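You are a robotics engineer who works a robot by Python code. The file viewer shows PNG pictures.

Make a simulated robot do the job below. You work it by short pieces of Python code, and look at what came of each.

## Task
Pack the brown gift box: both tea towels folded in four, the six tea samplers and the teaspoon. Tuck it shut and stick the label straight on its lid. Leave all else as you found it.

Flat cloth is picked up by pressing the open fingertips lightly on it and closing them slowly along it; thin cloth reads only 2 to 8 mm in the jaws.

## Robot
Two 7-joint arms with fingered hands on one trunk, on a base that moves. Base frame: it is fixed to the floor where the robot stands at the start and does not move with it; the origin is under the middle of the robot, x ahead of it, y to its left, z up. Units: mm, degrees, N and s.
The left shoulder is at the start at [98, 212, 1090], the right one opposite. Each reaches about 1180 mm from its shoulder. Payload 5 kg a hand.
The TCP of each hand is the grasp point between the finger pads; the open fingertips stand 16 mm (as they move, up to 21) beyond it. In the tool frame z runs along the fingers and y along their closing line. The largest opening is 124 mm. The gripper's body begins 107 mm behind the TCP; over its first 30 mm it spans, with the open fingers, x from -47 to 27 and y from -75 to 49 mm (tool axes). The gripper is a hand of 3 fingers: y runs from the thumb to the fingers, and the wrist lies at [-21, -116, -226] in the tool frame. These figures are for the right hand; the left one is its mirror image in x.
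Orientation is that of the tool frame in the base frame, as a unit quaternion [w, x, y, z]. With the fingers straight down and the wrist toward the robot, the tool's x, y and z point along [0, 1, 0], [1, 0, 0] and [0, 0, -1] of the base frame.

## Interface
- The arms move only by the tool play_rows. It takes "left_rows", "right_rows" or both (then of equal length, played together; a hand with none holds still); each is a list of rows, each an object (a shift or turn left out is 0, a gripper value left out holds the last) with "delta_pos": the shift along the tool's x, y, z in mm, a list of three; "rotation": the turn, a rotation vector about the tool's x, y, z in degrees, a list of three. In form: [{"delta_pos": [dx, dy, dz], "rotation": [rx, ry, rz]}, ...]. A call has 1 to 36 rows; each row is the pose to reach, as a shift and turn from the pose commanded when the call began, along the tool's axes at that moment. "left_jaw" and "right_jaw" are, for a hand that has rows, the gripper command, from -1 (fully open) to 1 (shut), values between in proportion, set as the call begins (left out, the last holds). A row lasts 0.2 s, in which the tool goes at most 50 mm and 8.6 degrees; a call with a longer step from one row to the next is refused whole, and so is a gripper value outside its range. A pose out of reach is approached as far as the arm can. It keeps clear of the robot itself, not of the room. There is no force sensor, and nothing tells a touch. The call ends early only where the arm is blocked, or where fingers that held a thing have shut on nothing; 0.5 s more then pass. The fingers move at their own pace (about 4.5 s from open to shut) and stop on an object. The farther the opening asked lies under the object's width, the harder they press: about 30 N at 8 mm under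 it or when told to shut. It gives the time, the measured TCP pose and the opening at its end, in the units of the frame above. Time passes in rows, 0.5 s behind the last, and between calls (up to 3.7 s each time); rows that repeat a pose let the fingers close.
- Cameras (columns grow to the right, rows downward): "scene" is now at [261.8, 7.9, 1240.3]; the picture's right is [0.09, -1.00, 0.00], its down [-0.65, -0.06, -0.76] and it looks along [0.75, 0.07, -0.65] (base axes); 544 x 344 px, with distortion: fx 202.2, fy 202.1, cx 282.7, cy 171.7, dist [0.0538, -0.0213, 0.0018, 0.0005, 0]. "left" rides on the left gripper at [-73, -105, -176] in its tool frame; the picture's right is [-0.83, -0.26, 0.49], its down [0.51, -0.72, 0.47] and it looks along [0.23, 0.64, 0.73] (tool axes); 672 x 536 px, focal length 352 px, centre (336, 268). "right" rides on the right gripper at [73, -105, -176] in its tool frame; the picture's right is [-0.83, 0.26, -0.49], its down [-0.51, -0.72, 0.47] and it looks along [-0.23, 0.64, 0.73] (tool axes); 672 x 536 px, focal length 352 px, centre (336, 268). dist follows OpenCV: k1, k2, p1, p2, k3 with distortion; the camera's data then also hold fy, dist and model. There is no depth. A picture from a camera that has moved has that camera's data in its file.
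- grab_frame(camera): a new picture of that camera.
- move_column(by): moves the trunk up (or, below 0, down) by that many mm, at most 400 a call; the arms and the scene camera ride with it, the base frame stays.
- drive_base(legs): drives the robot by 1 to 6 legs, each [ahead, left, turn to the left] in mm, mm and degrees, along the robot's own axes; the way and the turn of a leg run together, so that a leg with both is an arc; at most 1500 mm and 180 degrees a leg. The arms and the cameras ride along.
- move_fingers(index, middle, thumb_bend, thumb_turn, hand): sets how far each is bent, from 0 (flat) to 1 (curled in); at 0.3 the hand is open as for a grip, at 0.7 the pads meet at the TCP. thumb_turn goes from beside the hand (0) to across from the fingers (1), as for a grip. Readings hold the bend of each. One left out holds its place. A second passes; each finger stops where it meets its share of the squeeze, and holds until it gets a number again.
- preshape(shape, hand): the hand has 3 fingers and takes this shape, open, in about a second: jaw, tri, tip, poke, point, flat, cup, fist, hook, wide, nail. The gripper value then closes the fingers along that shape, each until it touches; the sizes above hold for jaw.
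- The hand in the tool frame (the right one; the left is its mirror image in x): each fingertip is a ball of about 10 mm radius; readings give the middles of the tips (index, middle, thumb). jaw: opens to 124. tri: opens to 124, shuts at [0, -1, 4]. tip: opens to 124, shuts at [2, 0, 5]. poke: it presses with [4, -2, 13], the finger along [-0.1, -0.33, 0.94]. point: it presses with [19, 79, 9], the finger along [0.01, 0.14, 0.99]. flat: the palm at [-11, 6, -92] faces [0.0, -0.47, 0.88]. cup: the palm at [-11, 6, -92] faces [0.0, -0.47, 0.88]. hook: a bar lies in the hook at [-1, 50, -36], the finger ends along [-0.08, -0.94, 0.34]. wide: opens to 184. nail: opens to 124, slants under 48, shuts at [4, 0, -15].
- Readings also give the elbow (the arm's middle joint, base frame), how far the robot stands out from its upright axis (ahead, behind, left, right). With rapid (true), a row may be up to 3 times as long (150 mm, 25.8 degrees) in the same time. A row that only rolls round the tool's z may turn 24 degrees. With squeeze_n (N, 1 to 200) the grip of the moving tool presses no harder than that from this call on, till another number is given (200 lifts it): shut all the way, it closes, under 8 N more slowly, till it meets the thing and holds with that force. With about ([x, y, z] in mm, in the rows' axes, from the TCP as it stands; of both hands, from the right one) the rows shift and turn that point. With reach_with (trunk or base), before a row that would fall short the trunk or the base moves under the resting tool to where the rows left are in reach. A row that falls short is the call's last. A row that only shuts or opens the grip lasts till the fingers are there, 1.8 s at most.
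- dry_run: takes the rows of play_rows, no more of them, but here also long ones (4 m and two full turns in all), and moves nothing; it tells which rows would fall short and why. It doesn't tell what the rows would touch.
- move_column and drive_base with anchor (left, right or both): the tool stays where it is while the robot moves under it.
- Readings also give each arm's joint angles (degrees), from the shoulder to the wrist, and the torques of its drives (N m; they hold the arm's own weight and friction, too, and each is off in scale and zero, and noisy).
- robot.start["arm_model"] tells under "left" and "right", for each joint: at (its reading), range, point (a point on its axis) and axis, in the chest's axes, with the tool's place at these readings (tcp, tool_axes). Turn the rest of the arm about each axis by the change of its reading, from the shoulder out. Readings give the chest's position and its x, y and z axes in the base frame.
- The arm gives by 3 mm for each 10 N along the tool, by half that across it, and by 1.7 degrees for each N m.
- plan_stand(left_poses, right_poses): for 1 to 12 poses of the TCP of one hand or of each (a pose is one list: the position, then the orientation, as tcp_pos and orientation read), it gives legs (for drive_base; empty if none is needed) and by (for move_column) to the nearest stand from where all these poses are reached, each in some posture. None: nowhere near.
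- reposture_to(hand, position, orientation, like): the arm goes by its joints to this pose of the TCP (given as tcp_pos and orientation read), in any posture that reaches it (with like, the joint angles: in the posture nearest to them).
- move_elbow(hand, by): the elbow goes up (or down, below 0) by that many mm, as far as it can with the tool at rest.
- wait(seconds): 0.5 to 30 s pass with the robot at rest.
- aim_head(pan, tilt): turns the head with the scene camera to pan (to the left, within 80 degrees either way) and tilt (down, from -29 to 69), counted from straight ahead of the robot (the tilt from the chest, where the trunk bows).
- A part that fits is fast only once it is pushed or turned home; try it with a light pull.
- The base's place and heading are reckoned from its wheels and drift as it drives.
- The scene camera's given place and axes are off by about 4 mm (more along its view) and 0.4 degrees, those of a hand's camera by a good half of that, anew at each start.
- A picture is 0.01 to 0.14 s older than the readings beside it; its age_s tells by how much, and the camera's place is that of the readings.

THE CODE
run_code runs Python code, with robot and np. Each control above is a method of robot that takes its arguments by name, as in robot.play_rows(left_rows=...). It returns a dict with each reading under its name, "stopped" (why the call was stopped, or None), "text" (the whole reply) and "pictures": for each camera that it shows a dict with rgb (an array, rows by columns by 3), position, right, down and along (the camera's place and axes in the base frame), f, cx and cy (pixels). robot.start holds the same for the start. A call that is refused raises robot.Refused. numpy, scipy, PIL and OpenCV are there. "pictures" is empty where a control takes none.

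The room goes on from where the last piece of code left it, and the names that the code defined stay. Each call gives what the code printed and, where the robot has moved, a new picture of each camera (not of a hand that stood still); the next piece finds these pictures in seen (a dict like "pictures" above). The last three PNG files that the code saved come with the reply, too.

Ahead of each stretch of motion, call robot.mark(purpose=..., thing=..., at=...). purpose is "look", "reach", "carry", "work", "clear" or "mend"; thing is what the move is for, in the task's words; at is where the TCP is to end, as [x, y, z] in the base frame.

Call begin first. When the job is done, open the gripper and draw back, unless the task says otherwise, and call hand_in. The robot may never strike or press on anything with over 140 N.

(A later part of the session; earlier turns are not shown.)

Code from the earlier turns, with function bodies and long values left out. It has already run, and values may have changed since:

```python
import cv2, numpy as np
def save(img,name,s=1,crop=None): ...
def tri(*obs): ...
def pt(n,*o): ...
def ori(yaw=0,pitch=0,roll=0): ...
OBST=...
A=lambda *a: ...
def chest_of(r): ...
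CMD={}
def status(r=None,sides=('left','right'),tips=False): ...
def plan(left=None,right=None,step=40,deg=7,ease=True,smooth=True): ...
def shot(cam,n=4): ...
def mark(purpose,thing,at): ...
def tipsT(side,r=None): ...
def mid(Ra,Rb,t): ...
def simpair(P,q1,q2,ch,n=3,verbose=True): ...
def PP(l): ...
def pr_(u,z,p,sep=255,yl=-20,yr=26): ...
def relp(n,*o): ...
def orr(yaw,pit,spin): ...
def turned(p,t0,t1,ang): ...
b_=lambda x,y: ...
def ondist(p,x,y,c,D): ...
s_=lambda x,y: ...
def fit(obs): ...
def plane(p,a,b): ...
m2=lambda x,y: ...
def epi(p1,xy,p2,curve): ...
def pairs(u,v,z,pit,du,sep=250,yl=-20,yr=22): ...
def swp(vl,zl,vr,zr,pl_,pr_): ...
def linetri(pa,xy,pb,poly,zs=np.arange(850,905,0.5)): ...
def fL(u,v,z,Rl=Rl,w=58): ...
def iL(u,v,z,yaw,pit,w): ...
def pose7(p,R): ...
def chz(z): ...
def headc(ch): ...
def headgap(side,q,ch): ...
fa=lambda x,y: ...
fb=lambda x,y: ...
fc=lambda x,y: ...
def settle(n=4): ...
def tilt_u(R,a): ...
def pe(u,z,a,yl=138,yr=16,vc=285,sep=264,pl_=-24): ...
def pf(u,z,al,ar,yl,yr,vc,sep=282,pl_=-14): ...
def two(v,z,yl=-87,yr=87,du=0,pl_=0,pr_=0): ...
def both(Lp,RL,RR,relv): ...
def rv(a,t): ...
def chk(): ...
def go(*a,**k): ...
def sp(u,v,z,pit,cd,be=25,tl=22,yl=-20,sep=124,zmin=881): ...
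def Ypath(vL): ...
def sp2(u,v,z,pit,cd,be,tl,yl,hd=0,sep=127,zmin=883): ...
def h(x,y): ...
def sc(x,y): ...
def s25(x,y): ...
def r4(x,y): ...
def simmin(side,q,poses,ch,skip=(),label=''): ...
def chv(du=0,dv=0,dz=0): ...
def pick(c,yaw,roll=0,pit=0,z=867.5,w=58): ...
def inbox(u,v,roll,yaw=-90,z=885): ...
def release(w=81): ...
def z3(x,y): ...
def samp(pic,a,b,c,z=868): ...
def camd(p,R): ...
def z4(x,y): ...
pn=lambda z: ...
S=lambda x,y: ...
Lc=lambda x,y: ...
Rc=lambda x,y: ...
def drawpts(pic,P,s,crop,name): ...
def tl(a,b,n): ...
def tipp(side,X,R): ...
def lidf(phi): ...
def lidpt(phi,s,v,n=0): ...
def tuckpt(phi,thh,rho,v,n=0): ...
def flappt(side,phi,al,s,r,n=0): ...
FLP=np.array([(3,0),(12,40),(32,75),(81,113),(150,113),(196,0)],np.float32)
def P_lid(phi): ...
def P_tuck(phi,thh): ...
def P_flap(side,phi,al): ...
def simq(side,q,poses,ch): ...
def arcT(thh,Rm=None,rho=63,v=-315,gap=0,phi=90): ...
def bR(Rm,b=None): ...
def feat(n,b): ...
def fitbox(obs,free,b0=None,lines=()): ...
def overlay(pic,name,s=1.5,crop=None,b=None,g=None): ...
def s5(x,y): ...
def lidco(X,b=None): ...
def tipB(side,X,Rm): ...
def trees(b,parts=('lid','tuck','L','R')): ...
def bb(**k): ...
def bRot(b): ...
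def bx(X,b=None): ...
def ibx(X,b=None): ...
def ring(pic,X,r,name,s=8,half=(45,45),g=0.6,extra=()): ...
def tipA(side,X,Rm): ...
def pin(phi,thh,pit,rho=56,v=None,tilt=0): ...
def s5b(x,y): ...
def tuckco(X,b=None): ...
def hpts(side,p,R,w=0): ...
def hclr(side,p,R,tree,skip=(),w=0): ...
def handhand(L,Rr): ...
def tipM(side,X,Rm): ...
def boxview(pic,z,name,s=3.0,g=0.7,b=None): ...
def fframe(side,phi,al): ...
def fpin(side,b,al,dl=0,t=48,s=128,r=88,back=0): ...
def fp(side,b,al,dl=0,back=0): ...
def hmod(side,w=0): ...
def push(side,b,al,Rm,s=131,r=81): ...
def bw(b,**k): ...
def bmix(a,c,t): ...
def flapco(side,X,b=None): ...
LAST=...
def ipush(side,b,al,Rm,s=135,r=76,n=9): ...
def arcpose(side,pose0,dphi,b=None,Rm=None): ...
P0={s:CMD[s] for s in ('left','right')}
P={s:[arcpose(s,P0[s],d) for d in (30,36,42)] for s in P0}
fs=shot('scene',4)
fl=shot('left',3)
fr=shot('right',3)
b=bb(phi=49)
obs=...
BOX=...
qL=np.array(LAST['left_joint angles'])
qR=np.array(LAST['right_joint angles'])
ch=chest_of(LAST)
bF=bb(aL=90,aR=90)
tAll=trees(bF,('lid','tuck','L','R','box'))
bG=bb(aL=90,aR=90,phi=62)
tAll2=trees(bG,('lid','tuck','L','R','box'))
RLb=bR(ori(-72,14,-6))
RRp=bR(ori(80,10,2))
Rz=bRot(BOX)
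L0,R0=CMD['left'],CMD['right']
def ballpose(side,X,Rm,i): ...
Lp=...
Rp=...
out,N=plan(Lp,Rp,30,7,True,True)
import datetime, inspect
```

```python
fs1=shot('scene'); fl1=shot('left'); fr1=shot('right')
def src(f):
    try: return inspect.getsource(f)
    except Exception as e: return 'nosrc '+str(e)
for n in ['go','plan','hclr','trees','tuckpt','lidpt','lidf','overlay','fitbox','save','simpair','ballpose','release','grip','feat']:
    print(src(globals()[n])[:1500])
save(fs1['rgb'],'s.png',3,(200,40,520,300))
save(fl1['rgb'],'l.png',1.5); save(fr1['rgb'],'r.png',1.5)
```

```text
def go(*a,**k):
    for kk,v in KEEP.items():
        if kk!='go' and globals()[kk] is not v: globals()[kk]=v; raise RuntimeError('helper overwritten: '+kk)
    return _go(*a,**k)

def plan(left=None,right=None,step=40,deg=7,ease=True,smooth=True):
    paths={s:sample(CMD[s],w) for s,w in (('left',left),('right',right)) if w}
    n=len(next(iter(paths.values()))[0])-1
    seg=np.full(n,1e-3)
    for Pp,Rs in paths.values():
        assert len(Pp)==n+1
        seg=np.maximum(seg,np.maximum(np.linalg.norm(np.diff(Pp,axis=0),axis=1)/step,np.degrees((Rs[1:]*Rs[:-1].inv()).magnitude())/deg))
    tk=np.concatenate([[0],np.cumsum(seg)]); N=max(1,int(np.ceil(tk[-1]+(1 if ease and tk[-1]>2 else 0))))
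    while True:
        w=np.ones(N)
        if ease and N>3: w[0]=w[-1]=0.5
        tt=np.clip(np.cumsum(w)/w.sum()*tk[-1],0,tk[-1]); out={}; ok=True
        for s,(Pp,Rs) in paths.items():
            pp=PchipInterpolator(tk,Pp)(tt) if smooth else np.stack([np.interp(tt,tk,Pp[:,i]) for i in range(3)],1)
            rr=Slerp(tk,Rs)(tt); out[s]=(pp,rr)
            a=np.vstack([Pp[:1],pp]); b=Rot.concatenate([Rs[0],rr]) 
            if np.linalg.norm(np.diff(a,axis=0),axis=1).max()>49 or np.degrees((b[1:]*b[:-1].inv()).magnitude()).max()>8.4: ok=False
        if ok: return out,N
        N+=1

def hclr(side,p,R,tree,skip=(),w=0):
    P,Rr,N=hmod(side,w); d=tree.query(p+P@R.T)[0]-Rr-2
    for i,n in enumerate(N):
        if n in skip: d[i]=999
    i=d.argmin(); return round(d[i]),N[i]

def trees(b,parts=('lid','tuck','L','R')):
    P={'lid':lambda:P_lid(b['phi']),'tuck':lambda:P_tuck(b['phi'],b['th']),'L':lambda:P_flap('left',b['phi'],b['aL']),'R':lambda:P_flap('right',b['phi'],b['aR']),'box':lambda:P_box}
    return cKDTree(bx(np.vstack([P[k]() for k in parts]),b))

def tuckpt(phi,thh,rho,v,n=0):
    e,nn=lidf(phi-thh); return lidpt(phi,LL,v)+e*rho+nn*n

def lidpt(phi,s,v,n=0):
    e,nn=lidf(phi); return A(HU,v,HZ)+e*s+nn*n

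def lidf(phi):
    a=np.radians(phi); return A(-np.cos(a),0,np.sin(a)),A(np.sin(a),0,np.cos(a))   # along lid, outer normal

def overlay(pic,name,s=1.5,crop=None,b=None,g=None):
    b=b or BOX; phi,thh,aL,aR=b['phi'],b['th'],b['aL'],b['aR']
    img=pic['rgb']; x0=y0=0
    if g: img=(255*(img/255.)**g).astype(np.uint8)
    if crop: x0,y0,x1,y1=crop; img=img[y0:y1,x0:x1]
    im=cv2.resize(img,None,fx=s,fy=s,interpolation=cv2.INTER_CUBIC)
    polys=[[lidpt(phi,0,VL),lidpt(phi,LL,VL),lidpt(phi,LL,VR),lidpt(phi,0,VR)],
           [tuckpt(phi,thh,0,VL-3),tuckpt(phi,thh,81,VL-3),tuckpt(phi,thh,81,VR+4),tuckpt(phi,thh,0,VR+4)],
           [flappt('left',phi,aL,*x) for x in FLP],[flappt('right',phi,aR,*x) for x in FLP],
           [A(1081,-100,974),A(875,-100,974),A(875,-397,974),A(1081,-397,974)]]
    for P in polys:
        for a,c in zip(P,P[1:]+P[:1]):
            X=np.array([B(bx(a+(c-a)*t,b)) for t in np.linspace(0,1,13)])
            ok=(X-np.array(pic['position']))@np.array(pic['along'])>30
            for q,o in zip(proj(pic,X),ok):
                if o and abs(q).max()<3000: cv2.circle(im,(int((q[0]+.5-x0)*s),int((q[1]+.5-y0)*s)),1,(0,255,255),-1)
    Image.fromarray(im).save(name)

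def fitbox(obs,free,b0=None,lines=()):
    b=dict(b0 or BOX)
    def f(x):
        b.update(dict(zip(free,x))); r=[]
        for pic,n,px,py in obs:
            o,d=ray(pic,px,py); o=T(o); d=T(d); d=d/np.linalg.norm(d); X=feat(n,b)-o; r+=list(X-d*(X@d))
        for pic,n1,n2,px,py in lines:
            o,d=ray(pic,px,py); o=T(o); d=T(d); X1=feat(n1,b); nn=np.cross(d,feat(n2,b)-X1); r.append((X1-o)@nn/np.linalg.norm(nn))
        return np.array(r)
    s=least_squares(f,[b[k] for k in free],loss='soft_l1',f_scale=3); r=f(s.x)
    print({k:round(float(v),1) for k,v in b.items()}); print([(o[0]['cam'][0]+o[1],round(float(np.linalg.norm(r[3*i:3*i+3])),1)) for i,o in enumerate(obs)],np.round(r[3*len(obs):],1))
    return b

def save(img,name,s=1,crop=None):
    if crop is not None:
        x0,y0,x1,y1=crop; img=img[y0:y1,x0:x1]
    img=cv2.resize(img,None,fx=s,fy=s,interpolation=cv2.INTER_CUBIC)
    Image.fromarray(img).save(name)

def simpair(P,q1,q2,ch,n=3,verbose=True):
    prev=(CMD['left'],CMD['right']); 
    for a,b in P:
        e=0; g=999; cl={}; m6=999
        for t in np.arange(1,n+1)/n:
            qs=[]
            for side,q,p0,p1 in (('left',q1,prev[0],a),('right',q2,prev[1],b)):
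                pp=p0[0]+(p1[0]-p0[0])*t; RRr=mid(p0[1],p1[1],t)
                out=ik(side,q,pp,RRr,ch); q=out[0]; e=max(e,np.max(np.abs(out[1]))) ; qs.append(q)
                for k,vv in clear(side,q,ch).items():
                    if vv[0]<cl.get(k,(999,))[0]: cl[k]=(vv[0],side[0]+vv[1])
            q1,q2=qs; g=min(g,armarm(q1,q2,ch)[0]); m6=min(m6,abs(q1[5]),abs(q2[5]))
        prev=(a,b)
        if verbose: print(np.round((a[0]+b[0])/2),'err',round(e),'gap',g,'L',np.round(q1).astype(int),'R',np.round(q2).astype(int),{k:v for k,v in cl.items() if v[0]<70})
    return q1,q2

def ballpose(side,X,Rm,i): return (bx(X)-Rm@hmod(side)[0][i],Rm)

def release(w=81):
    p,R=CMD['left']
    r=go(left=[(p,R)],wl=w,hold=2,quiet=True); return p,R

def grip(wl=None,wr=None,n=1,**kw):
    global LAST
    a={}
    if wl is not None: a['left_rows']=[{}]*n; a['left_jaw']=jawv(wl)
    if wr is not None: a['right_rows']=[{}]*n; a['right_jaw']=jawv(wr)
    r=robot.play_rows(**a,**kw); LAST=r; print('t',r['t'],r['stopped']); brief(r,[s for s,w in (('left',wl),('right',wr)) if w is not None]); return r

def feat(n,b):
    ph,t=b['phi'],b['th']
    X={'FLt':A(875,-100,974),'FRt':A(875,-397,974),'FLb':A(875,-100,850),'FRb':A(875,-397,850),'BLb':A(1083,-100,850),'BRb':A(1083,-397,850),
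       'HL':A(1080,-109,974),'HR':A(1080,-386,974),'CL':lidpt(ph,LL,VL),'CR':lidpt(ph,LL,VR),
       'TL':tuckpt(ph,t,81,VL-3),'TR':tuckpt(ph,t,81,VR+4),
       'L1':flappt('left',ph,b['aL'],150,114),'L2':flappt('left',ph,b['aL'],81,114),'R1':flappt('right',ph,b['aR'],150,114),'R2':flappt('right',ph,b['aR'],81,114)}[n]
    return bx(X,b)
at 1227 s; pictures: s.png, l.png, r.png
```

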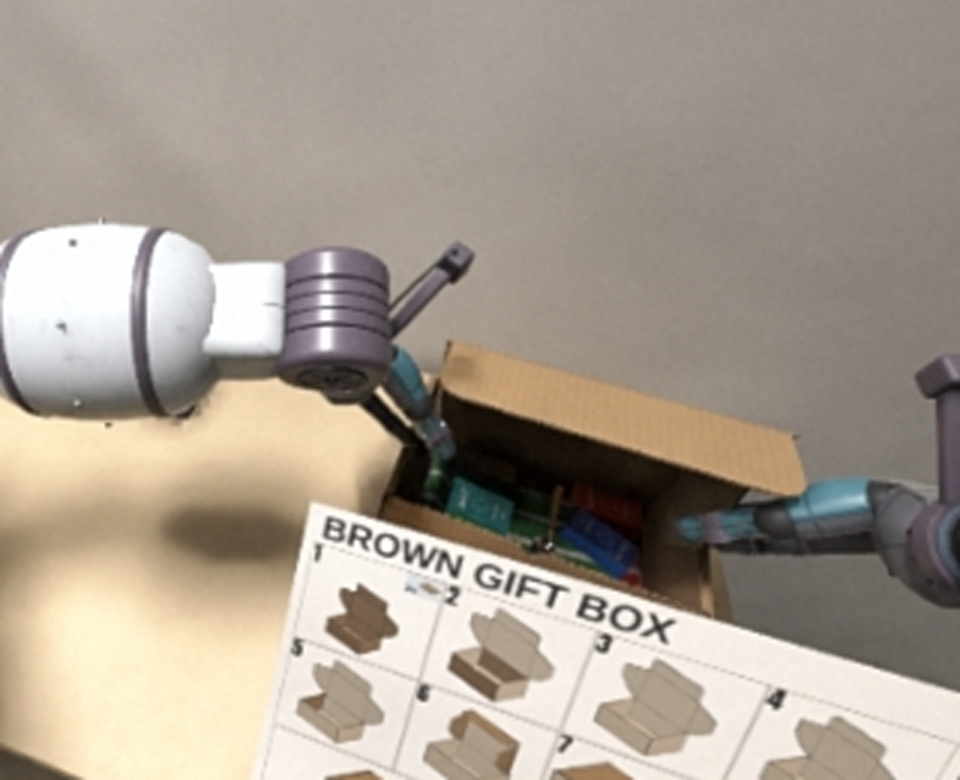

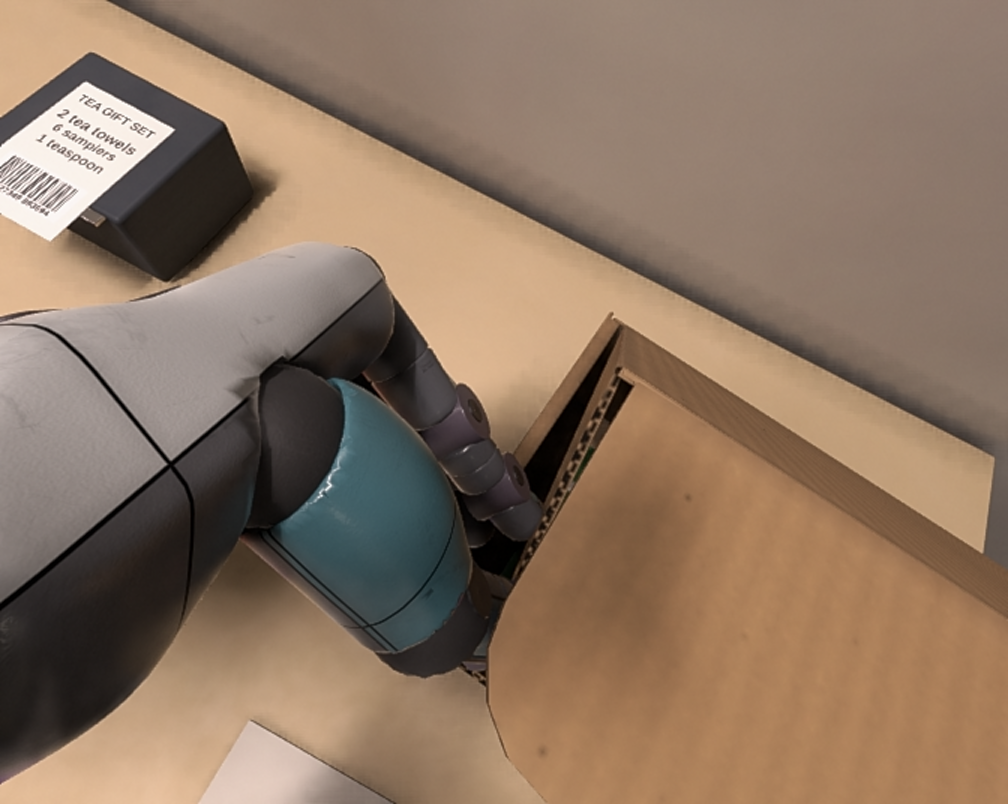

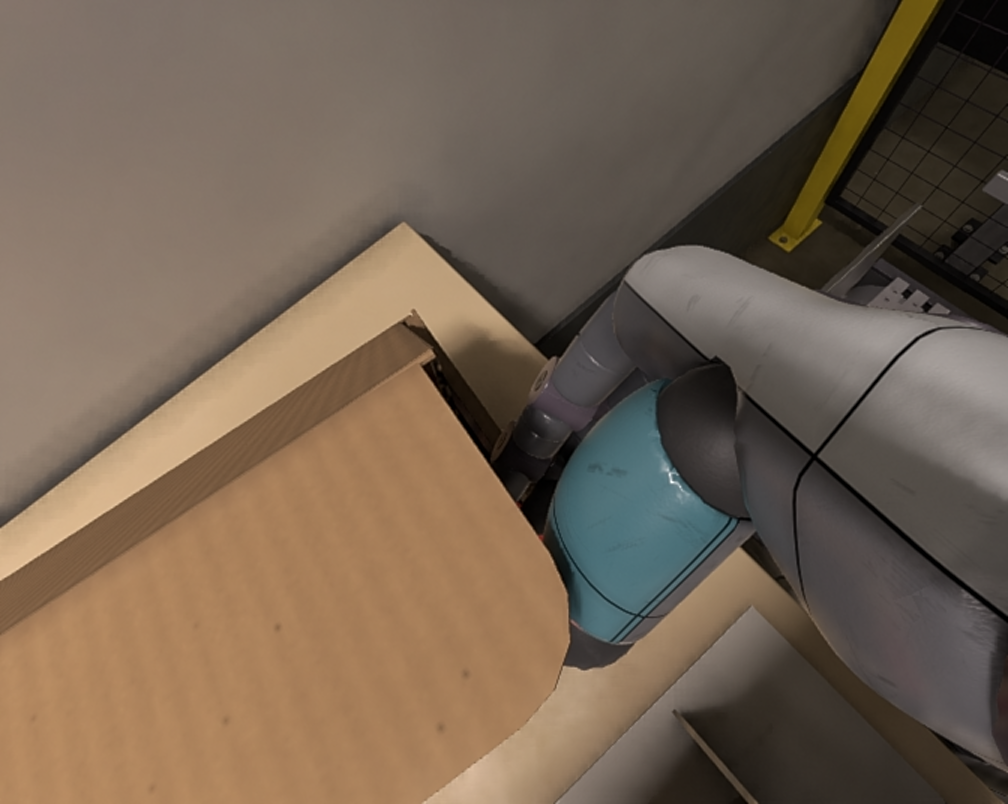

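```python
print(FLP)
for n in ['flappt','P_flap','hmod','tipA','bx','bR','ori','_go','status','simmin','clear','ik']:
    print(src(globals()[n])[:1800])
for ph in (40,45,51,55,60,65):
    print(ph,[np.round(flappt('left',ph,90,*x)) for x in FLP])
overlay(fl1,'l.png'); overlay(fr1,'r.png'); overlay(fs1,'s.png',5,(290,120,490,270),g=.7)
status(LAST,tips=True)
```

```text
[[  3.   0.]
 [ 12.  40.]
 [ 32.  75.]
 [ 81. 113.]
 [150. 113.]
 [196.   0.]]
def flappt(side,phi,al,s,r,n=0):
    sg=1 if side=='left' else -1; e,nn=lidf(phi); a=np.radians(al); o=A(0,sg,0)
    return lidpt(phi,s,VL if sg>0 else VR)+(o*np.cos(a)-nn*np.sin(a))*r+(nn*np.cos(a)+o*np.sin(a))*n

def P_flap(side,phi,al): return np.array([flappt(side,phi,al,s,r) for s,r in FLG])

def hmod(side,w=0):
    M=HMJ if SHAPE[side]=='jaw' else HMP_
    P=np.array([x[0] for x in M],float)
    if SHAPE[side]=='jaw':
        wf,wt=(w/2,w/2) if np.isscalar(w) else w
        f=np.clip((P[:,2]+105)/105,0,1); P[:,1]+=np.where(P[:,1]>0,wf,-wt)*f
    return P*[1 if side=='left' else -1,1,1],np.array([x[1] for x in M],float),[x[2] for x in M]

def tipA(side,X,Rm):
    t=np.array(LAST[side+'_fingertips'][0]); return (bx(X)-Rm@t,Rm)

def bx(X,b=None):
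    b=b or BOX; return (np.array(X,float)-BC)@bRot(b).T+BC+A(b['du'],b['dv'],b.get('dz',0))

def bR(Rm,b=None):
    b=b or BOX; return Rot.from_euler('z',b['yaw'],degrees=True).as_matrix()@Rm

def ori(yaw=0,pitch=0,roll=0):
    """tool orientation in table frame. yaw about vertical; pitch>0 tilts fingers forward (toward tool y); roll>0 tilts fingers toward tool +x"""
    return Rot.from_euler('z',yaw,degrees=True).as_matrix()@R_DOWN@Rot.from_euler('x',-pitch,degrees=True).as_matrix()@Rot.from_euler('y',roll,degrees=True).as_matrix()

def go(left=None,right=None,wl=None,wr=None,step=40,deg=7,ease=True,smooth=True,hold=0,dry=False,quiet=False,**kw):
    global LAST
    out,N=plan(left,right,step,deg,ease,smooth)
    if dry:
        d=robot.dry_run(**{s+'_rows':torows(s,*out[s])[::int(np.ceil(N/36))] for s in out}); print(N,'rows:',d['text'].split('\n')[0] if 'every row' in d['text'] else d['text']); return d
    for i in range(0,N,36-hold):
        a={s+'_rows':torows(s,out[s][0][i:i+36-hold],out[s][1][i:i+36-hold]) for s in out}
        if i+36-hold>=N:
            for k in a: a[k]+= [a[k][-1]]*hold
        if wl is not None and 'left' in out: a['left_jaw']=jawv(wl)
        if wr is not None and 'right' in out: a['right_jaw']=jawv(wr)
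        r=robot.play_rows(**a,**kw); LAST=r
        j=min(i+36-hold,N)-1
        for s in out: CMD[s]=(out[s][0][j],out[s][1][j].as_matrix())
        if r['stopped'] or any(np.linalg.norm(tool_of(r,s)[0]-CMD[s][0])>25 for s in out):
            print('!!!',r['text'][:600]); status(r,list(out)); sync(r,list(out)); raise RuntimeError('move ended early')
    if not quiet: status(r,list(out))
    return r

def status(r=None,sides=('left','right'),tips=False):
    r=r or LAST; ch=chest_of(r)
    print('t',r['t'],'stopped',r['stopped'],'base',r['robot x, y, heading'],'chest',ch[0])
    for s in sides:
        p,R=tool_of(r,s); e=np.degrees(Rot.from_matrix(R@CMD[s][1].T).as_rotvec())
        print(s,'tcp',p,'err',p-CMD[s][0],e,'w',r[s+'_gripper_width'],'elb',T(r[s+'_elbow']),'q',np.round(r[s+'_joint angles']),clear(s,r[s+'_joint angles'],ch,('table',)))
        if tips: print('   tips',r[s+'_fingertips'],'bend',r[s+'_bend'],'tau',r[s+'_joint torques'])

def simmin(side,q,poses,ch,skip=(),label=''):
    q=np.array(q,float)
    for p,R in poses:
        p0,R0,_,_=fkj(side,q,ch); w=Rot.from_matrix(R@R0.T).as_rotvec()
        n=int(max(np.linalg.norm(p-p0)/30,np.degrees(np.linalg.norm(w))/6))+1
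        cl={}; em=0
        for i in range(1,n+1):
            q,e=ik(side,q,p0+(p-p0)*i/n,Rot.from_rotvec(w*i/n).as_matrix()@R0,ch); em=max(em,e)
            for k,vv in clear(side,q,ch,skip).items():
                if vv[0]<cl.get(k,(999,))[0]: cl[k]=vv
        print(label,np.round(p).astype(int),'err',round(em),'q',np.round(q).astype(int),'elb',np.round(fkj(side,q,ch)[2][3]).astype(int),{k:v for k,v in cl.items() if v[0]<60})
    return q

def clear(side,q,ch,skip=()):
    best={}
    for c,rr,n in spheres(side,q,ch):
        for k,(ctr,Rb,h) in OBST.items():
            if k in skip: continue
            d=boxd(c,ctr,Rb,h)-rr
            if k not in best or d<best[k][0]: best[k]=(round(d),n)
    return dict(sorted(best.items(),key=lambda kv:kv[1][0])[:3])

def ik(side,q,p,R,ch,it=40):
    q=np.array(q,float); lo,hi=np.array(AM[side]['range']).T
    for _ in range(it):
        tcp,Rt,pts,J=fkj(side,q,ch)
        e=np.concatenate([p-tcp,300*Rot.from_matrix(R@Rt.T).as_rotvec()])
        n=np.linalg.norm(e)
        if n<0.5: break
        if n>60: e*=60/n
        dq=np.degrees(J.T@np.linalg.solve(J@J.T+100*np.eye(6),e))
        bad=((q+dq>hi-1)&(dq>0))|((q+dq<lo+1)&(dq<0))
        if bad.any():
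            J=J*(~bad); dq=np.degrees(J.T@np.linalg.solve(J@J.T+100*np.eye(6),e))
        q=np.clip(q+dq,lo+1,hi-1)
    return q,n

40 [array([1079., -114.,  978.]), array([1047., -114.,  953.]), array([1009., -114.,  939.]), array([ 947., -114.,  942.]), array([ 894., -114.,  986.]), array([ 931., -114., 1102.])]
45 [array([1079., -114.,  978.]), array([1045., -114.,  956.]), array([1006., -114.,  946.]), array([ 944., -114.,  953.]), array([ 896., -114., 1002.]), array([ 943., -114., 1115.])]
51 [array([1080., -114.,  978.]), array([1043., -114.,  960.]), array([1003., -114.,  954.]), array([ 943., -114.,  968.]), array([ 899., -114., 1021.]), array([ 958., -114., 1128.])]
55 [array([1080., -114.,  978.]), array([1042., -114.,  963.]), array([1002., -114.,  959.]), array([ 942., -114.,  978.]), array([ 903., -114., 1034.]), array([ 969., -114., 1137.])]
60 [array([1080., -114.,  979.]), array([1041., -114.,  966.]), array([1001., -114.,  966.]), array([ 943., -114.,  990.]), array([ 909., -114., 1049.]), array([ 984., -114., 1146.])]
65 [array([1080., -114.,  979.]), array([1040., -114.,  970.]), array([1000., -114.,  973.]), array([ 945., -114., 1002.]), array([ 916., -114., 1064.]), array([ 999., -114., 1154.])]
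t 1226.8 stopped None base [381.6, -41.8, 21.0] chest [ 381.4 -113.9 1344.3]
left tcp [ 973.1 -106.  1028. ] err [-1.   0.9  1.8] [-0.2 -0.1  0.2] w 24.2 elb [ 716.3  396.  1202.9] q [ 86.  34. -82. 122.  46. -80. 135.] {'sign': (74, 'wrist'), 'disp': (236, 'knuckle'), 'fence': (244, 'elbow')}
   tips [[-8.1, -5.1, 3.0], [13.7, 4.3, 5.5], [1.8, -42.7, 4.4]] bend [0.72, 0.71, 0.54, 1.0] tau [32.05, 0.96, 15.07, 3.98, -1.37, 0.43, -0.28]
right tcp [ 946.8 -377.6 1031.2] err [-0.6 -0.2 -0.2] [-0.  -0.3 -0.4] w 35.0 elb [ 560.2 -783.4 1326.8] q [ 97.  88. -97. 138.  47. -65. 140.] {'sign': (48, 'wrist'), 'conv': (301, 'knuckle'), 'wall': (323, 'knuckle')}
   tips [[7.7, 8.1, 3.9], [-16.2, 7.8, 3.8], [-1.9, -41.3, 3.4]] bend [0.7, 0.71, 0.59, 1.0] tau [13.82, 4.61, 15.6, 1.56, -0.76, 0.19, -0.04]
at 1227 s; pictures: l.png, r.png, s.png
```

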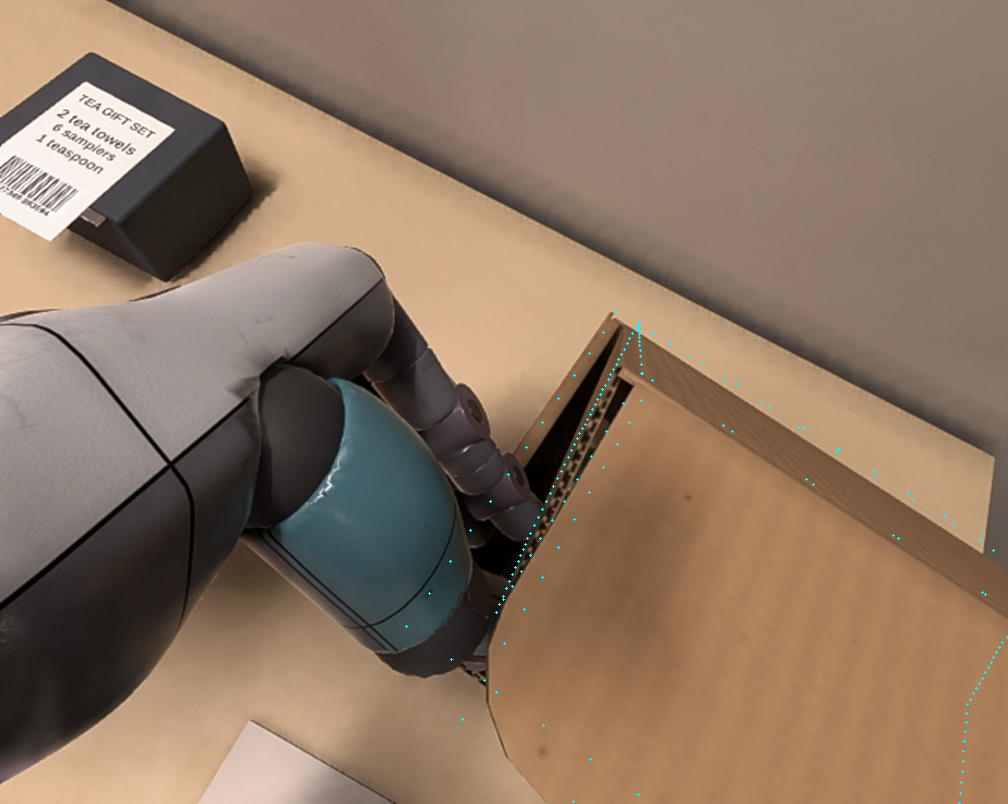

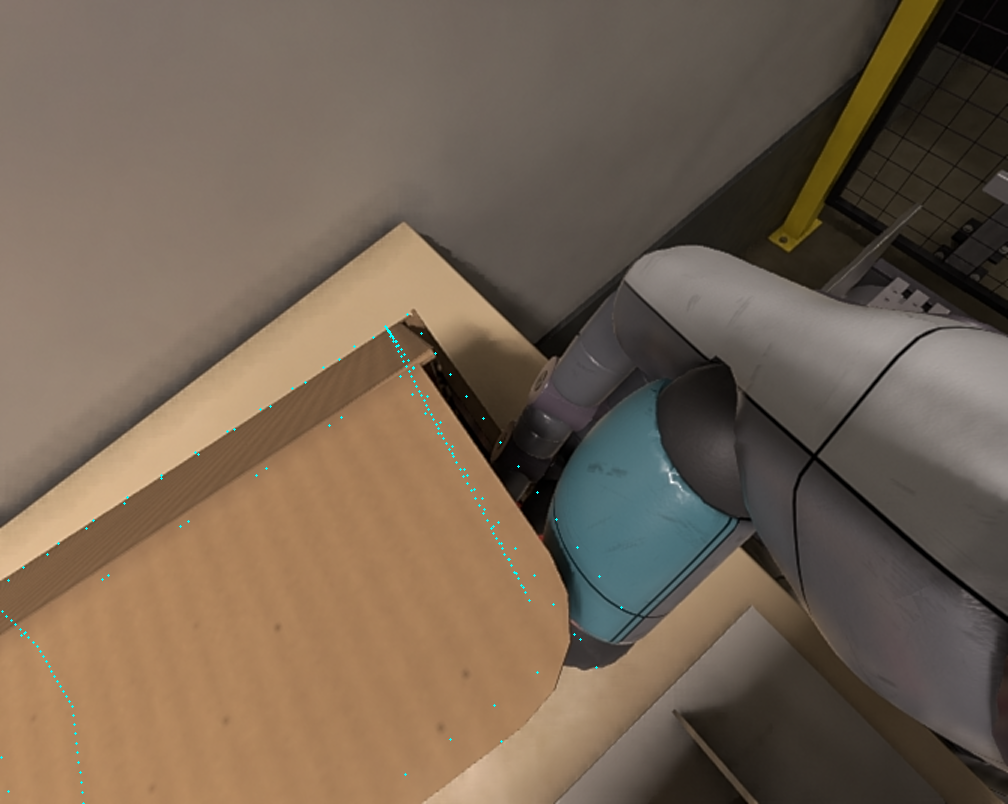

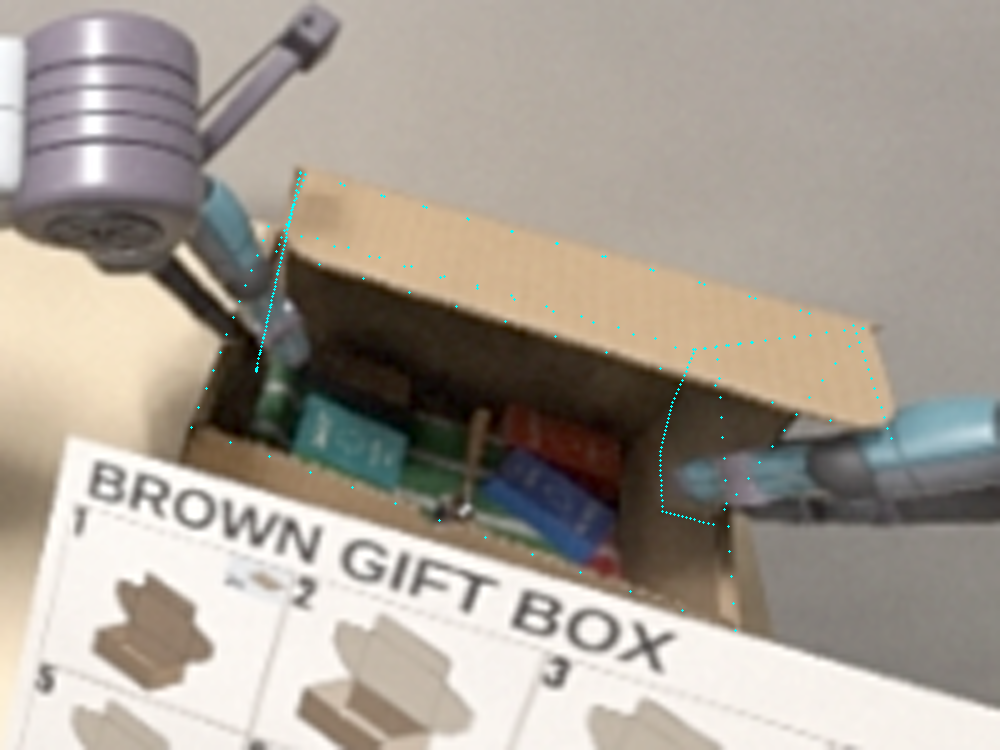

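```python
mark('clear','lid side flaps',Lp[2][0])
r=go(left=Lp[:3],right=Rp[:3],step=16,deg=5)
fs2=shot('scene'); fl2=shot('left'); fr2=shot('right')
overlay(fl2,'l.png'); overlay(fr2,'r.png'); overlay(fs2,'s.png',5,(290,120,490,270),g=.7)
```

```text
t 1228.8 stopped None base [381.6, -41.9, 21.1] chest [ 381.1 -114.4 1344.9]
left tcp [ 960.7  -19.6 1062. ] err [-0.3  0.5 -0.2] [-0.  -0.  -0.1] w 23.0 elb [ 643.   476.3 1242.1] q [ 88.  47. -81. 126.  50. -69. 117.] {'sign': (112, 'thumb'), 'fence': (164, 'elbow'), 'disp': (203, 'knuckle')}
right tcp [ 917.4 -454.5 1073.4] err [0.2 0.2 0. ] [0.1 0.1 0.1] w 35.0 elb [ 436.1 -800.2 1341. ] q [101. 104. -97. 137.  58. -54. 111.] {'sign': (57, 'thumb'), 'conv': (324, 'knuckle'), 'wall': (342, 'knuckle')}
at 1229 s; pictures: scene, right, left, l.png, r.png, s.png
```

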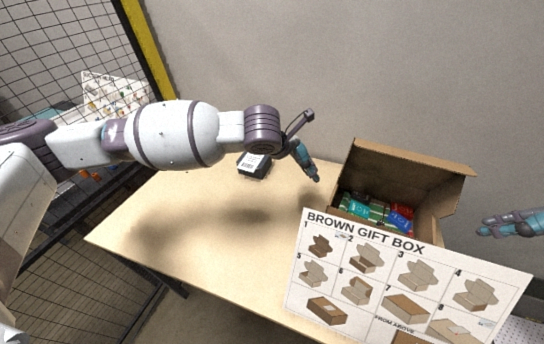

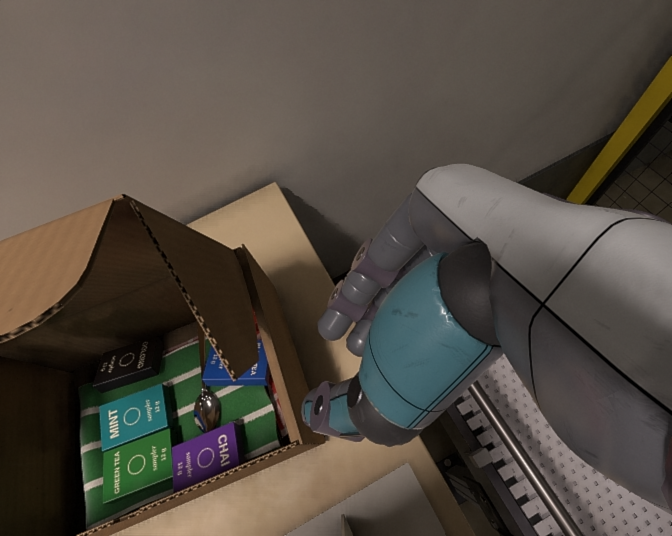

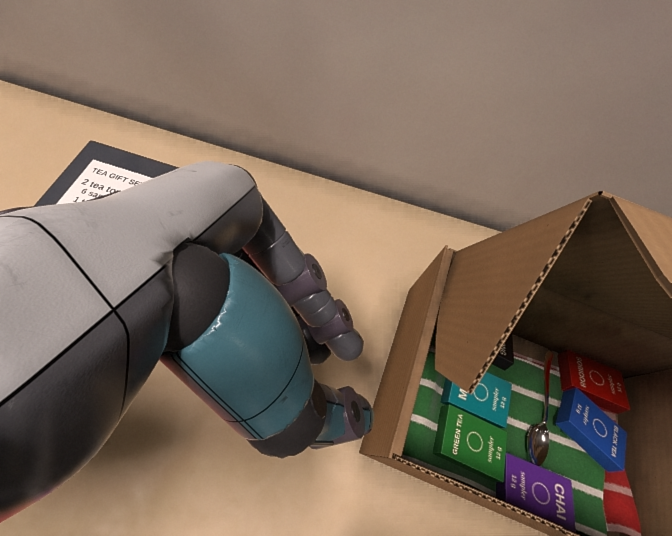

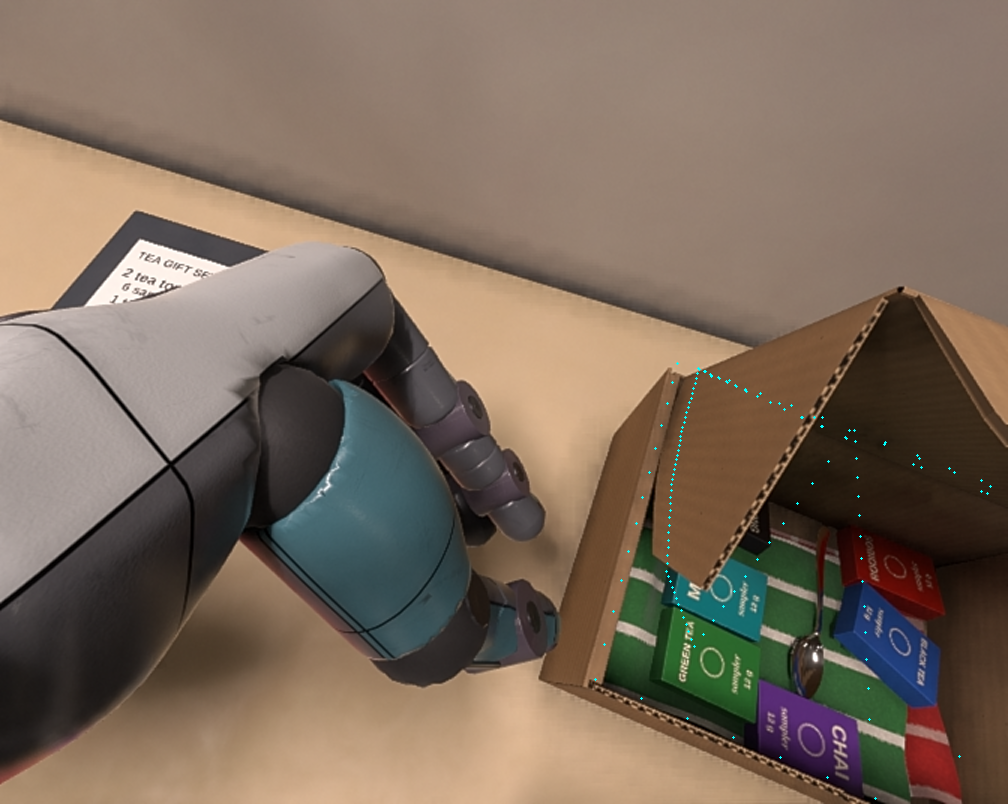

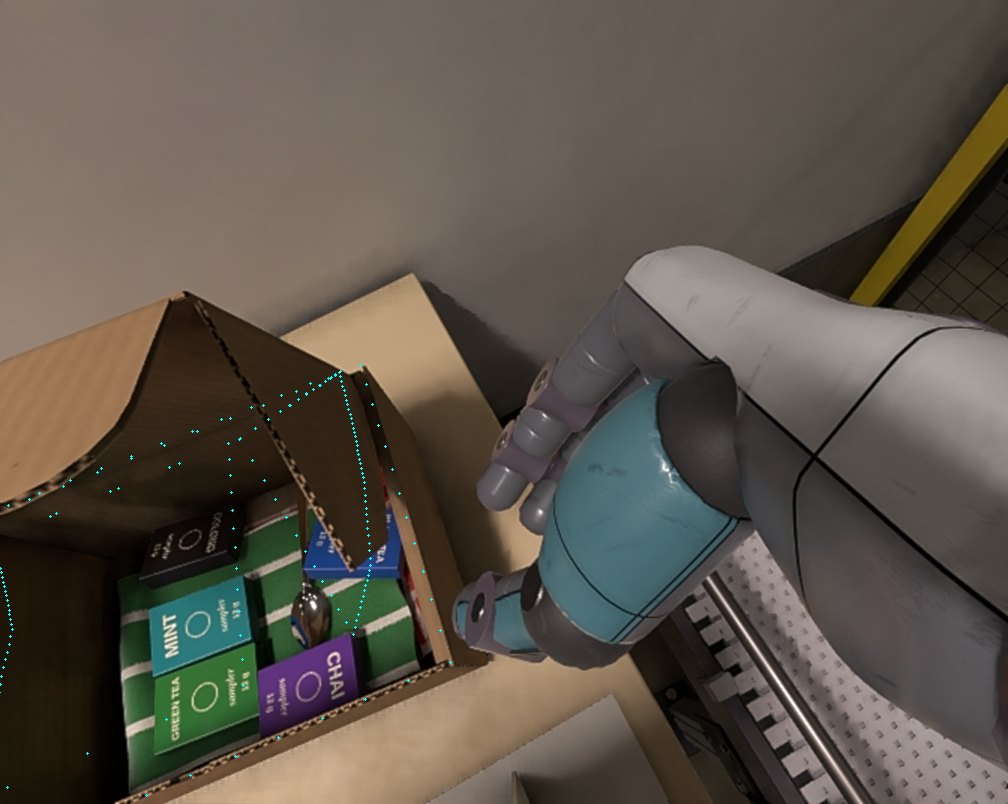

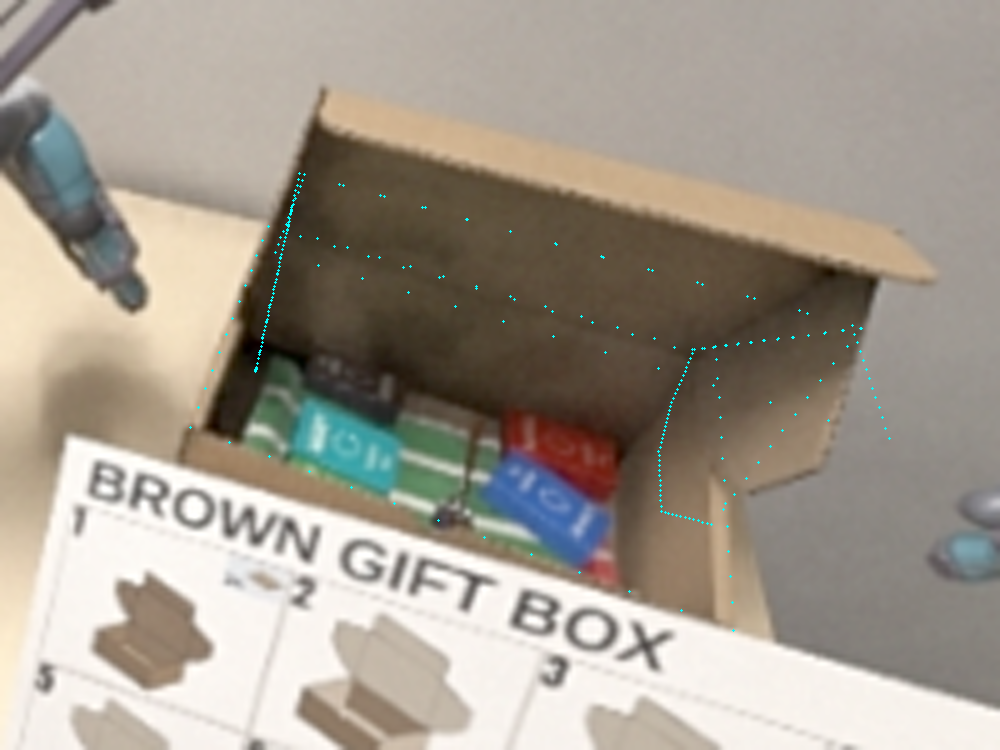

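```python
fs2=shot('scene'); fl2=shot('left'); fr2=shot('right')
def gam(im,g): return (255*(im/255.)**g).astype(np.uint8)
save(gam(fl2['rgb'],.65),'l.png',3.5,(350,170,672,480)); save(gam(fr2['rgb'],.55),'r.png',3.5,(40,170,362,480)); save(gam(fs2['rgb'],.7),'s.png',5,(290,120,490,270))
```

```text
at 1229 s; pictures: l.png, r.png, s.png
```

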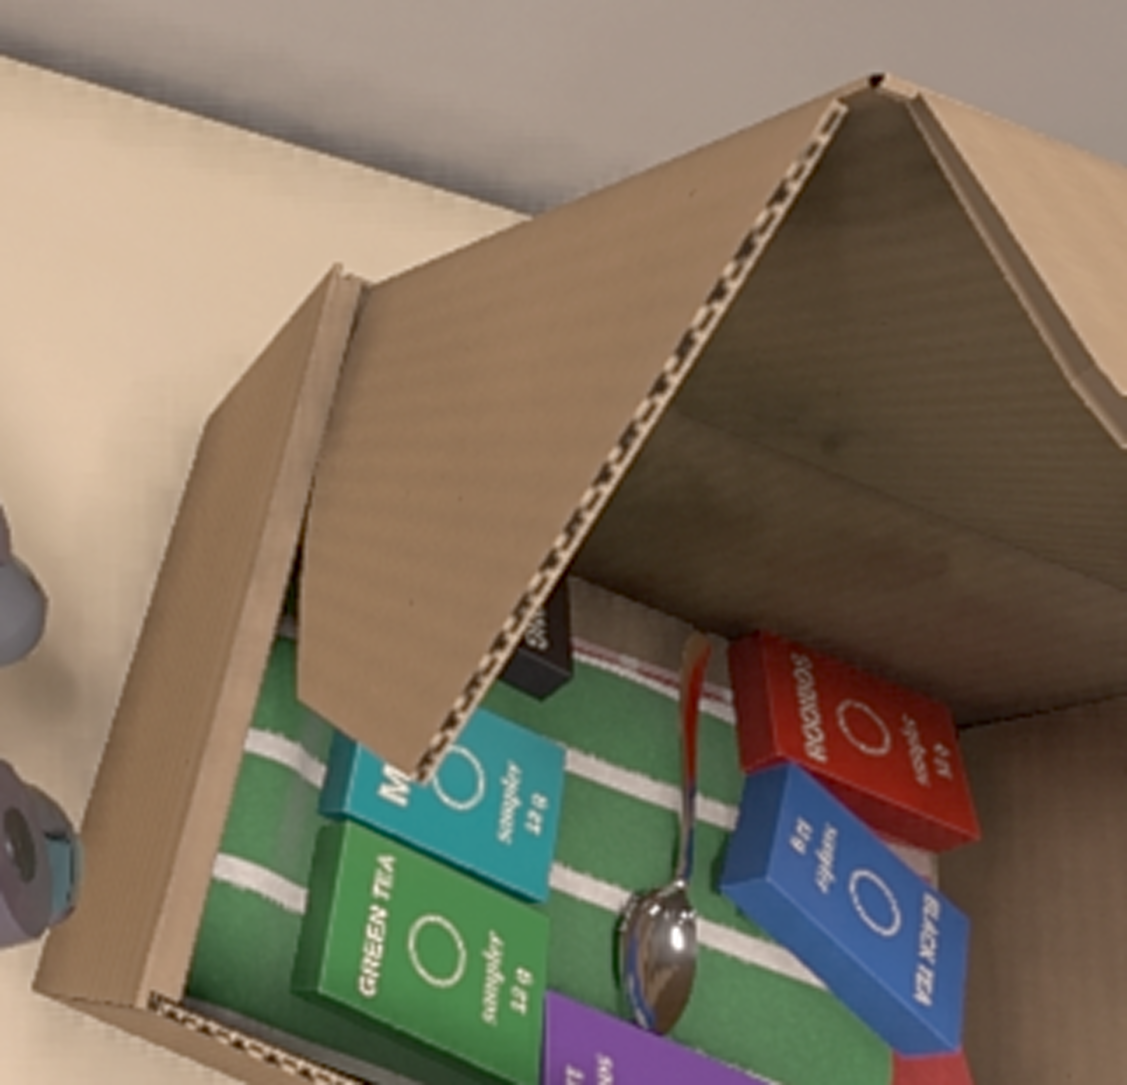

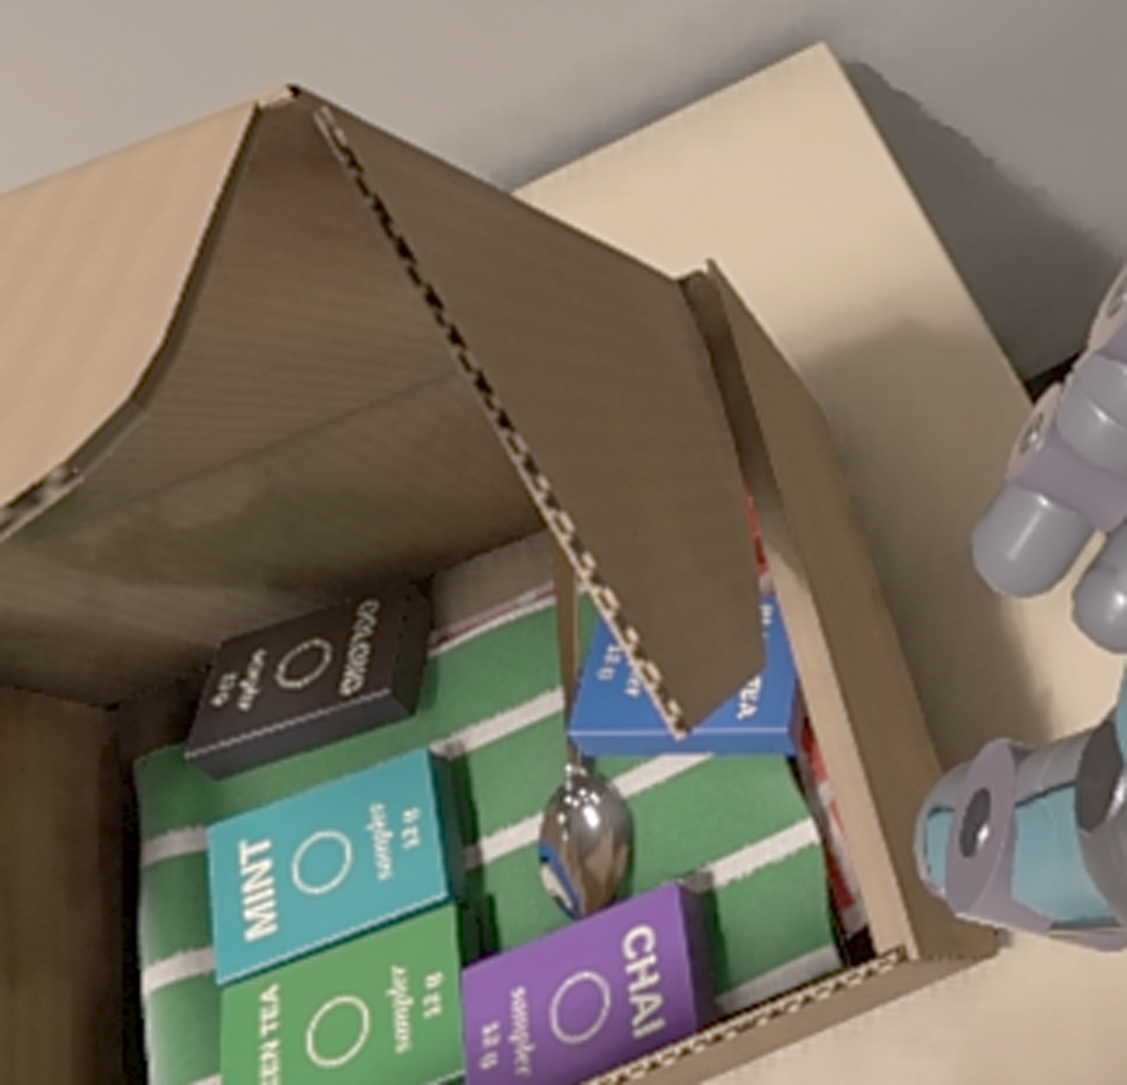

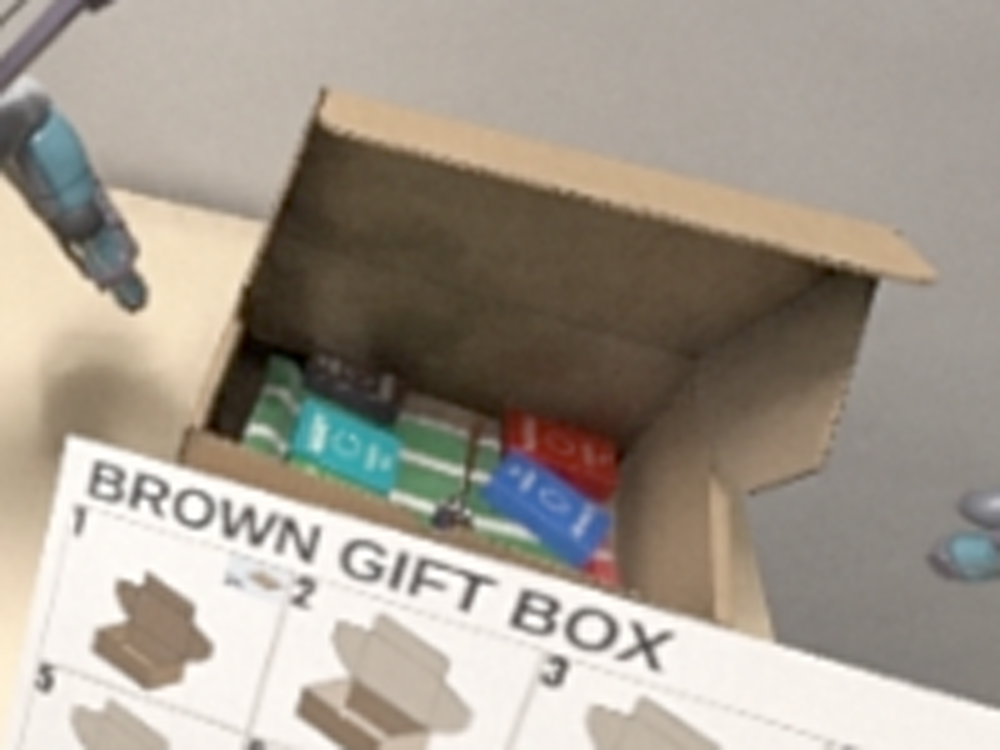

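```python
def zl(x,y): return (350+x/3.5-.5,170+y/3.5-.5)
def zr(x,y): return (40+x/3.5-.5,170+y/3.5-.5)
obs=[(fl2,'CL',*zl(876,78)),(fl2,'L1',*zl(417,780)),(fl2,'L2',*zl(299,697)),(fl2,'FLt',*zl(137,1008)),(fl2,'FLb',*zl(34,988)),(fl2,'BLb',*zl(208,418)),(fl2,'HL',*zl(362,285)),
     (fr2,'CR',*zr(293,90)),(fr2,'R1',*zr(682,735)),(fr2,'R2',*zr(765,665)),(fr2,'FRt',*zr(917,958)),(fr2,'FRb',*zr(998,955)),(fr2,'BRb',*zr(820,410)),(fr2,'HR',*zr(682,282)),
     (fs2,'CL',*s5(322,88)),(fs2,'CR',*s5(897,232)),(fs2,'R1',*s5(822,467)),(fs2,'R2',*s5(750,492)),(fs2,'HR',*s5(697,357))]
lines=[(fs2,'TL','TR',*s5(450,163)),(fs2,'TL','TR',*s5(800,258))]
b=fitbox(obs,['du','dv','yaw','phi','aL','aR','th'],bb(phi=68,aL=85,aR=85),lines)
for n,a in (('CL',[(fl2,zl(876,78)),(fs2,s5(322,88))]),('CR',[(fr2,zr(293,90)),(fs2,s5(897,232))]),('R1',[(fr2,zr(682,735)),(fs2,s5(822,467))]),('R2',[(fr2,zr(765,665)),(fs2,s5(750,492))])):
    pass
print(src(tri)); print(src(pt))
BOX.update(b)
overlay(fl2,'l.png',3.5,(350,170,672,480),g=.65); overlay(fr2,'r.png',3.5,(40,170,362,480),g=.55); overlay(fs2,'s.png',5,(290,120,490,270),g=.7)
```

```text
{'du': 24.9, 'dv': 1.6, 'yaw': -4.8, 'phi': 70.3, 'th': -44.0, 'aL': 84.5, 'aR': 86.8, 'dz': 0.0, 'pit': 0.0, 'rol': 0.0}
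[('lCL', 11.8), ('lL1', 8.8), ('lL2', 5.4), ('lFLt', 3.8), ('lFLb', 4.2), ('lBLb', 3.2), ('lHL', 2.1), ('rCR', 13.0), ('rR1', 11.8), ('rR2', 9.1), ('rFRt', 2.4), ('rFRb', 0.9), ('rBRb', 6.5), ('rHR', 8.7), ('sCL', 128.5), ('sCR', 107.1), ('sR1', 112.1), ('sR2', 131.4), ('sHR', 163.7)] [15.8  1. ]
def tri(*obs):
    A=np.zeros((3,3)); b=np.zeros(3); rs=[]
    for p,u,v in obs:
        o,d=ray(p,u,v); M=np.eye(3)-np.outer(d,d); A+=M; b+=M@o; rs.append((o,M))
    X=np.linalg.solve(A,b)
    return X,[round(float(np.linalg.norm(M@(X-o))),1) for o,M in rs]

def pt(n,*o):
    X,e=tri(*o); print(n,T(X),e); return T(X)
at 1229 s; pictures: l.png, r.png, s.png
```

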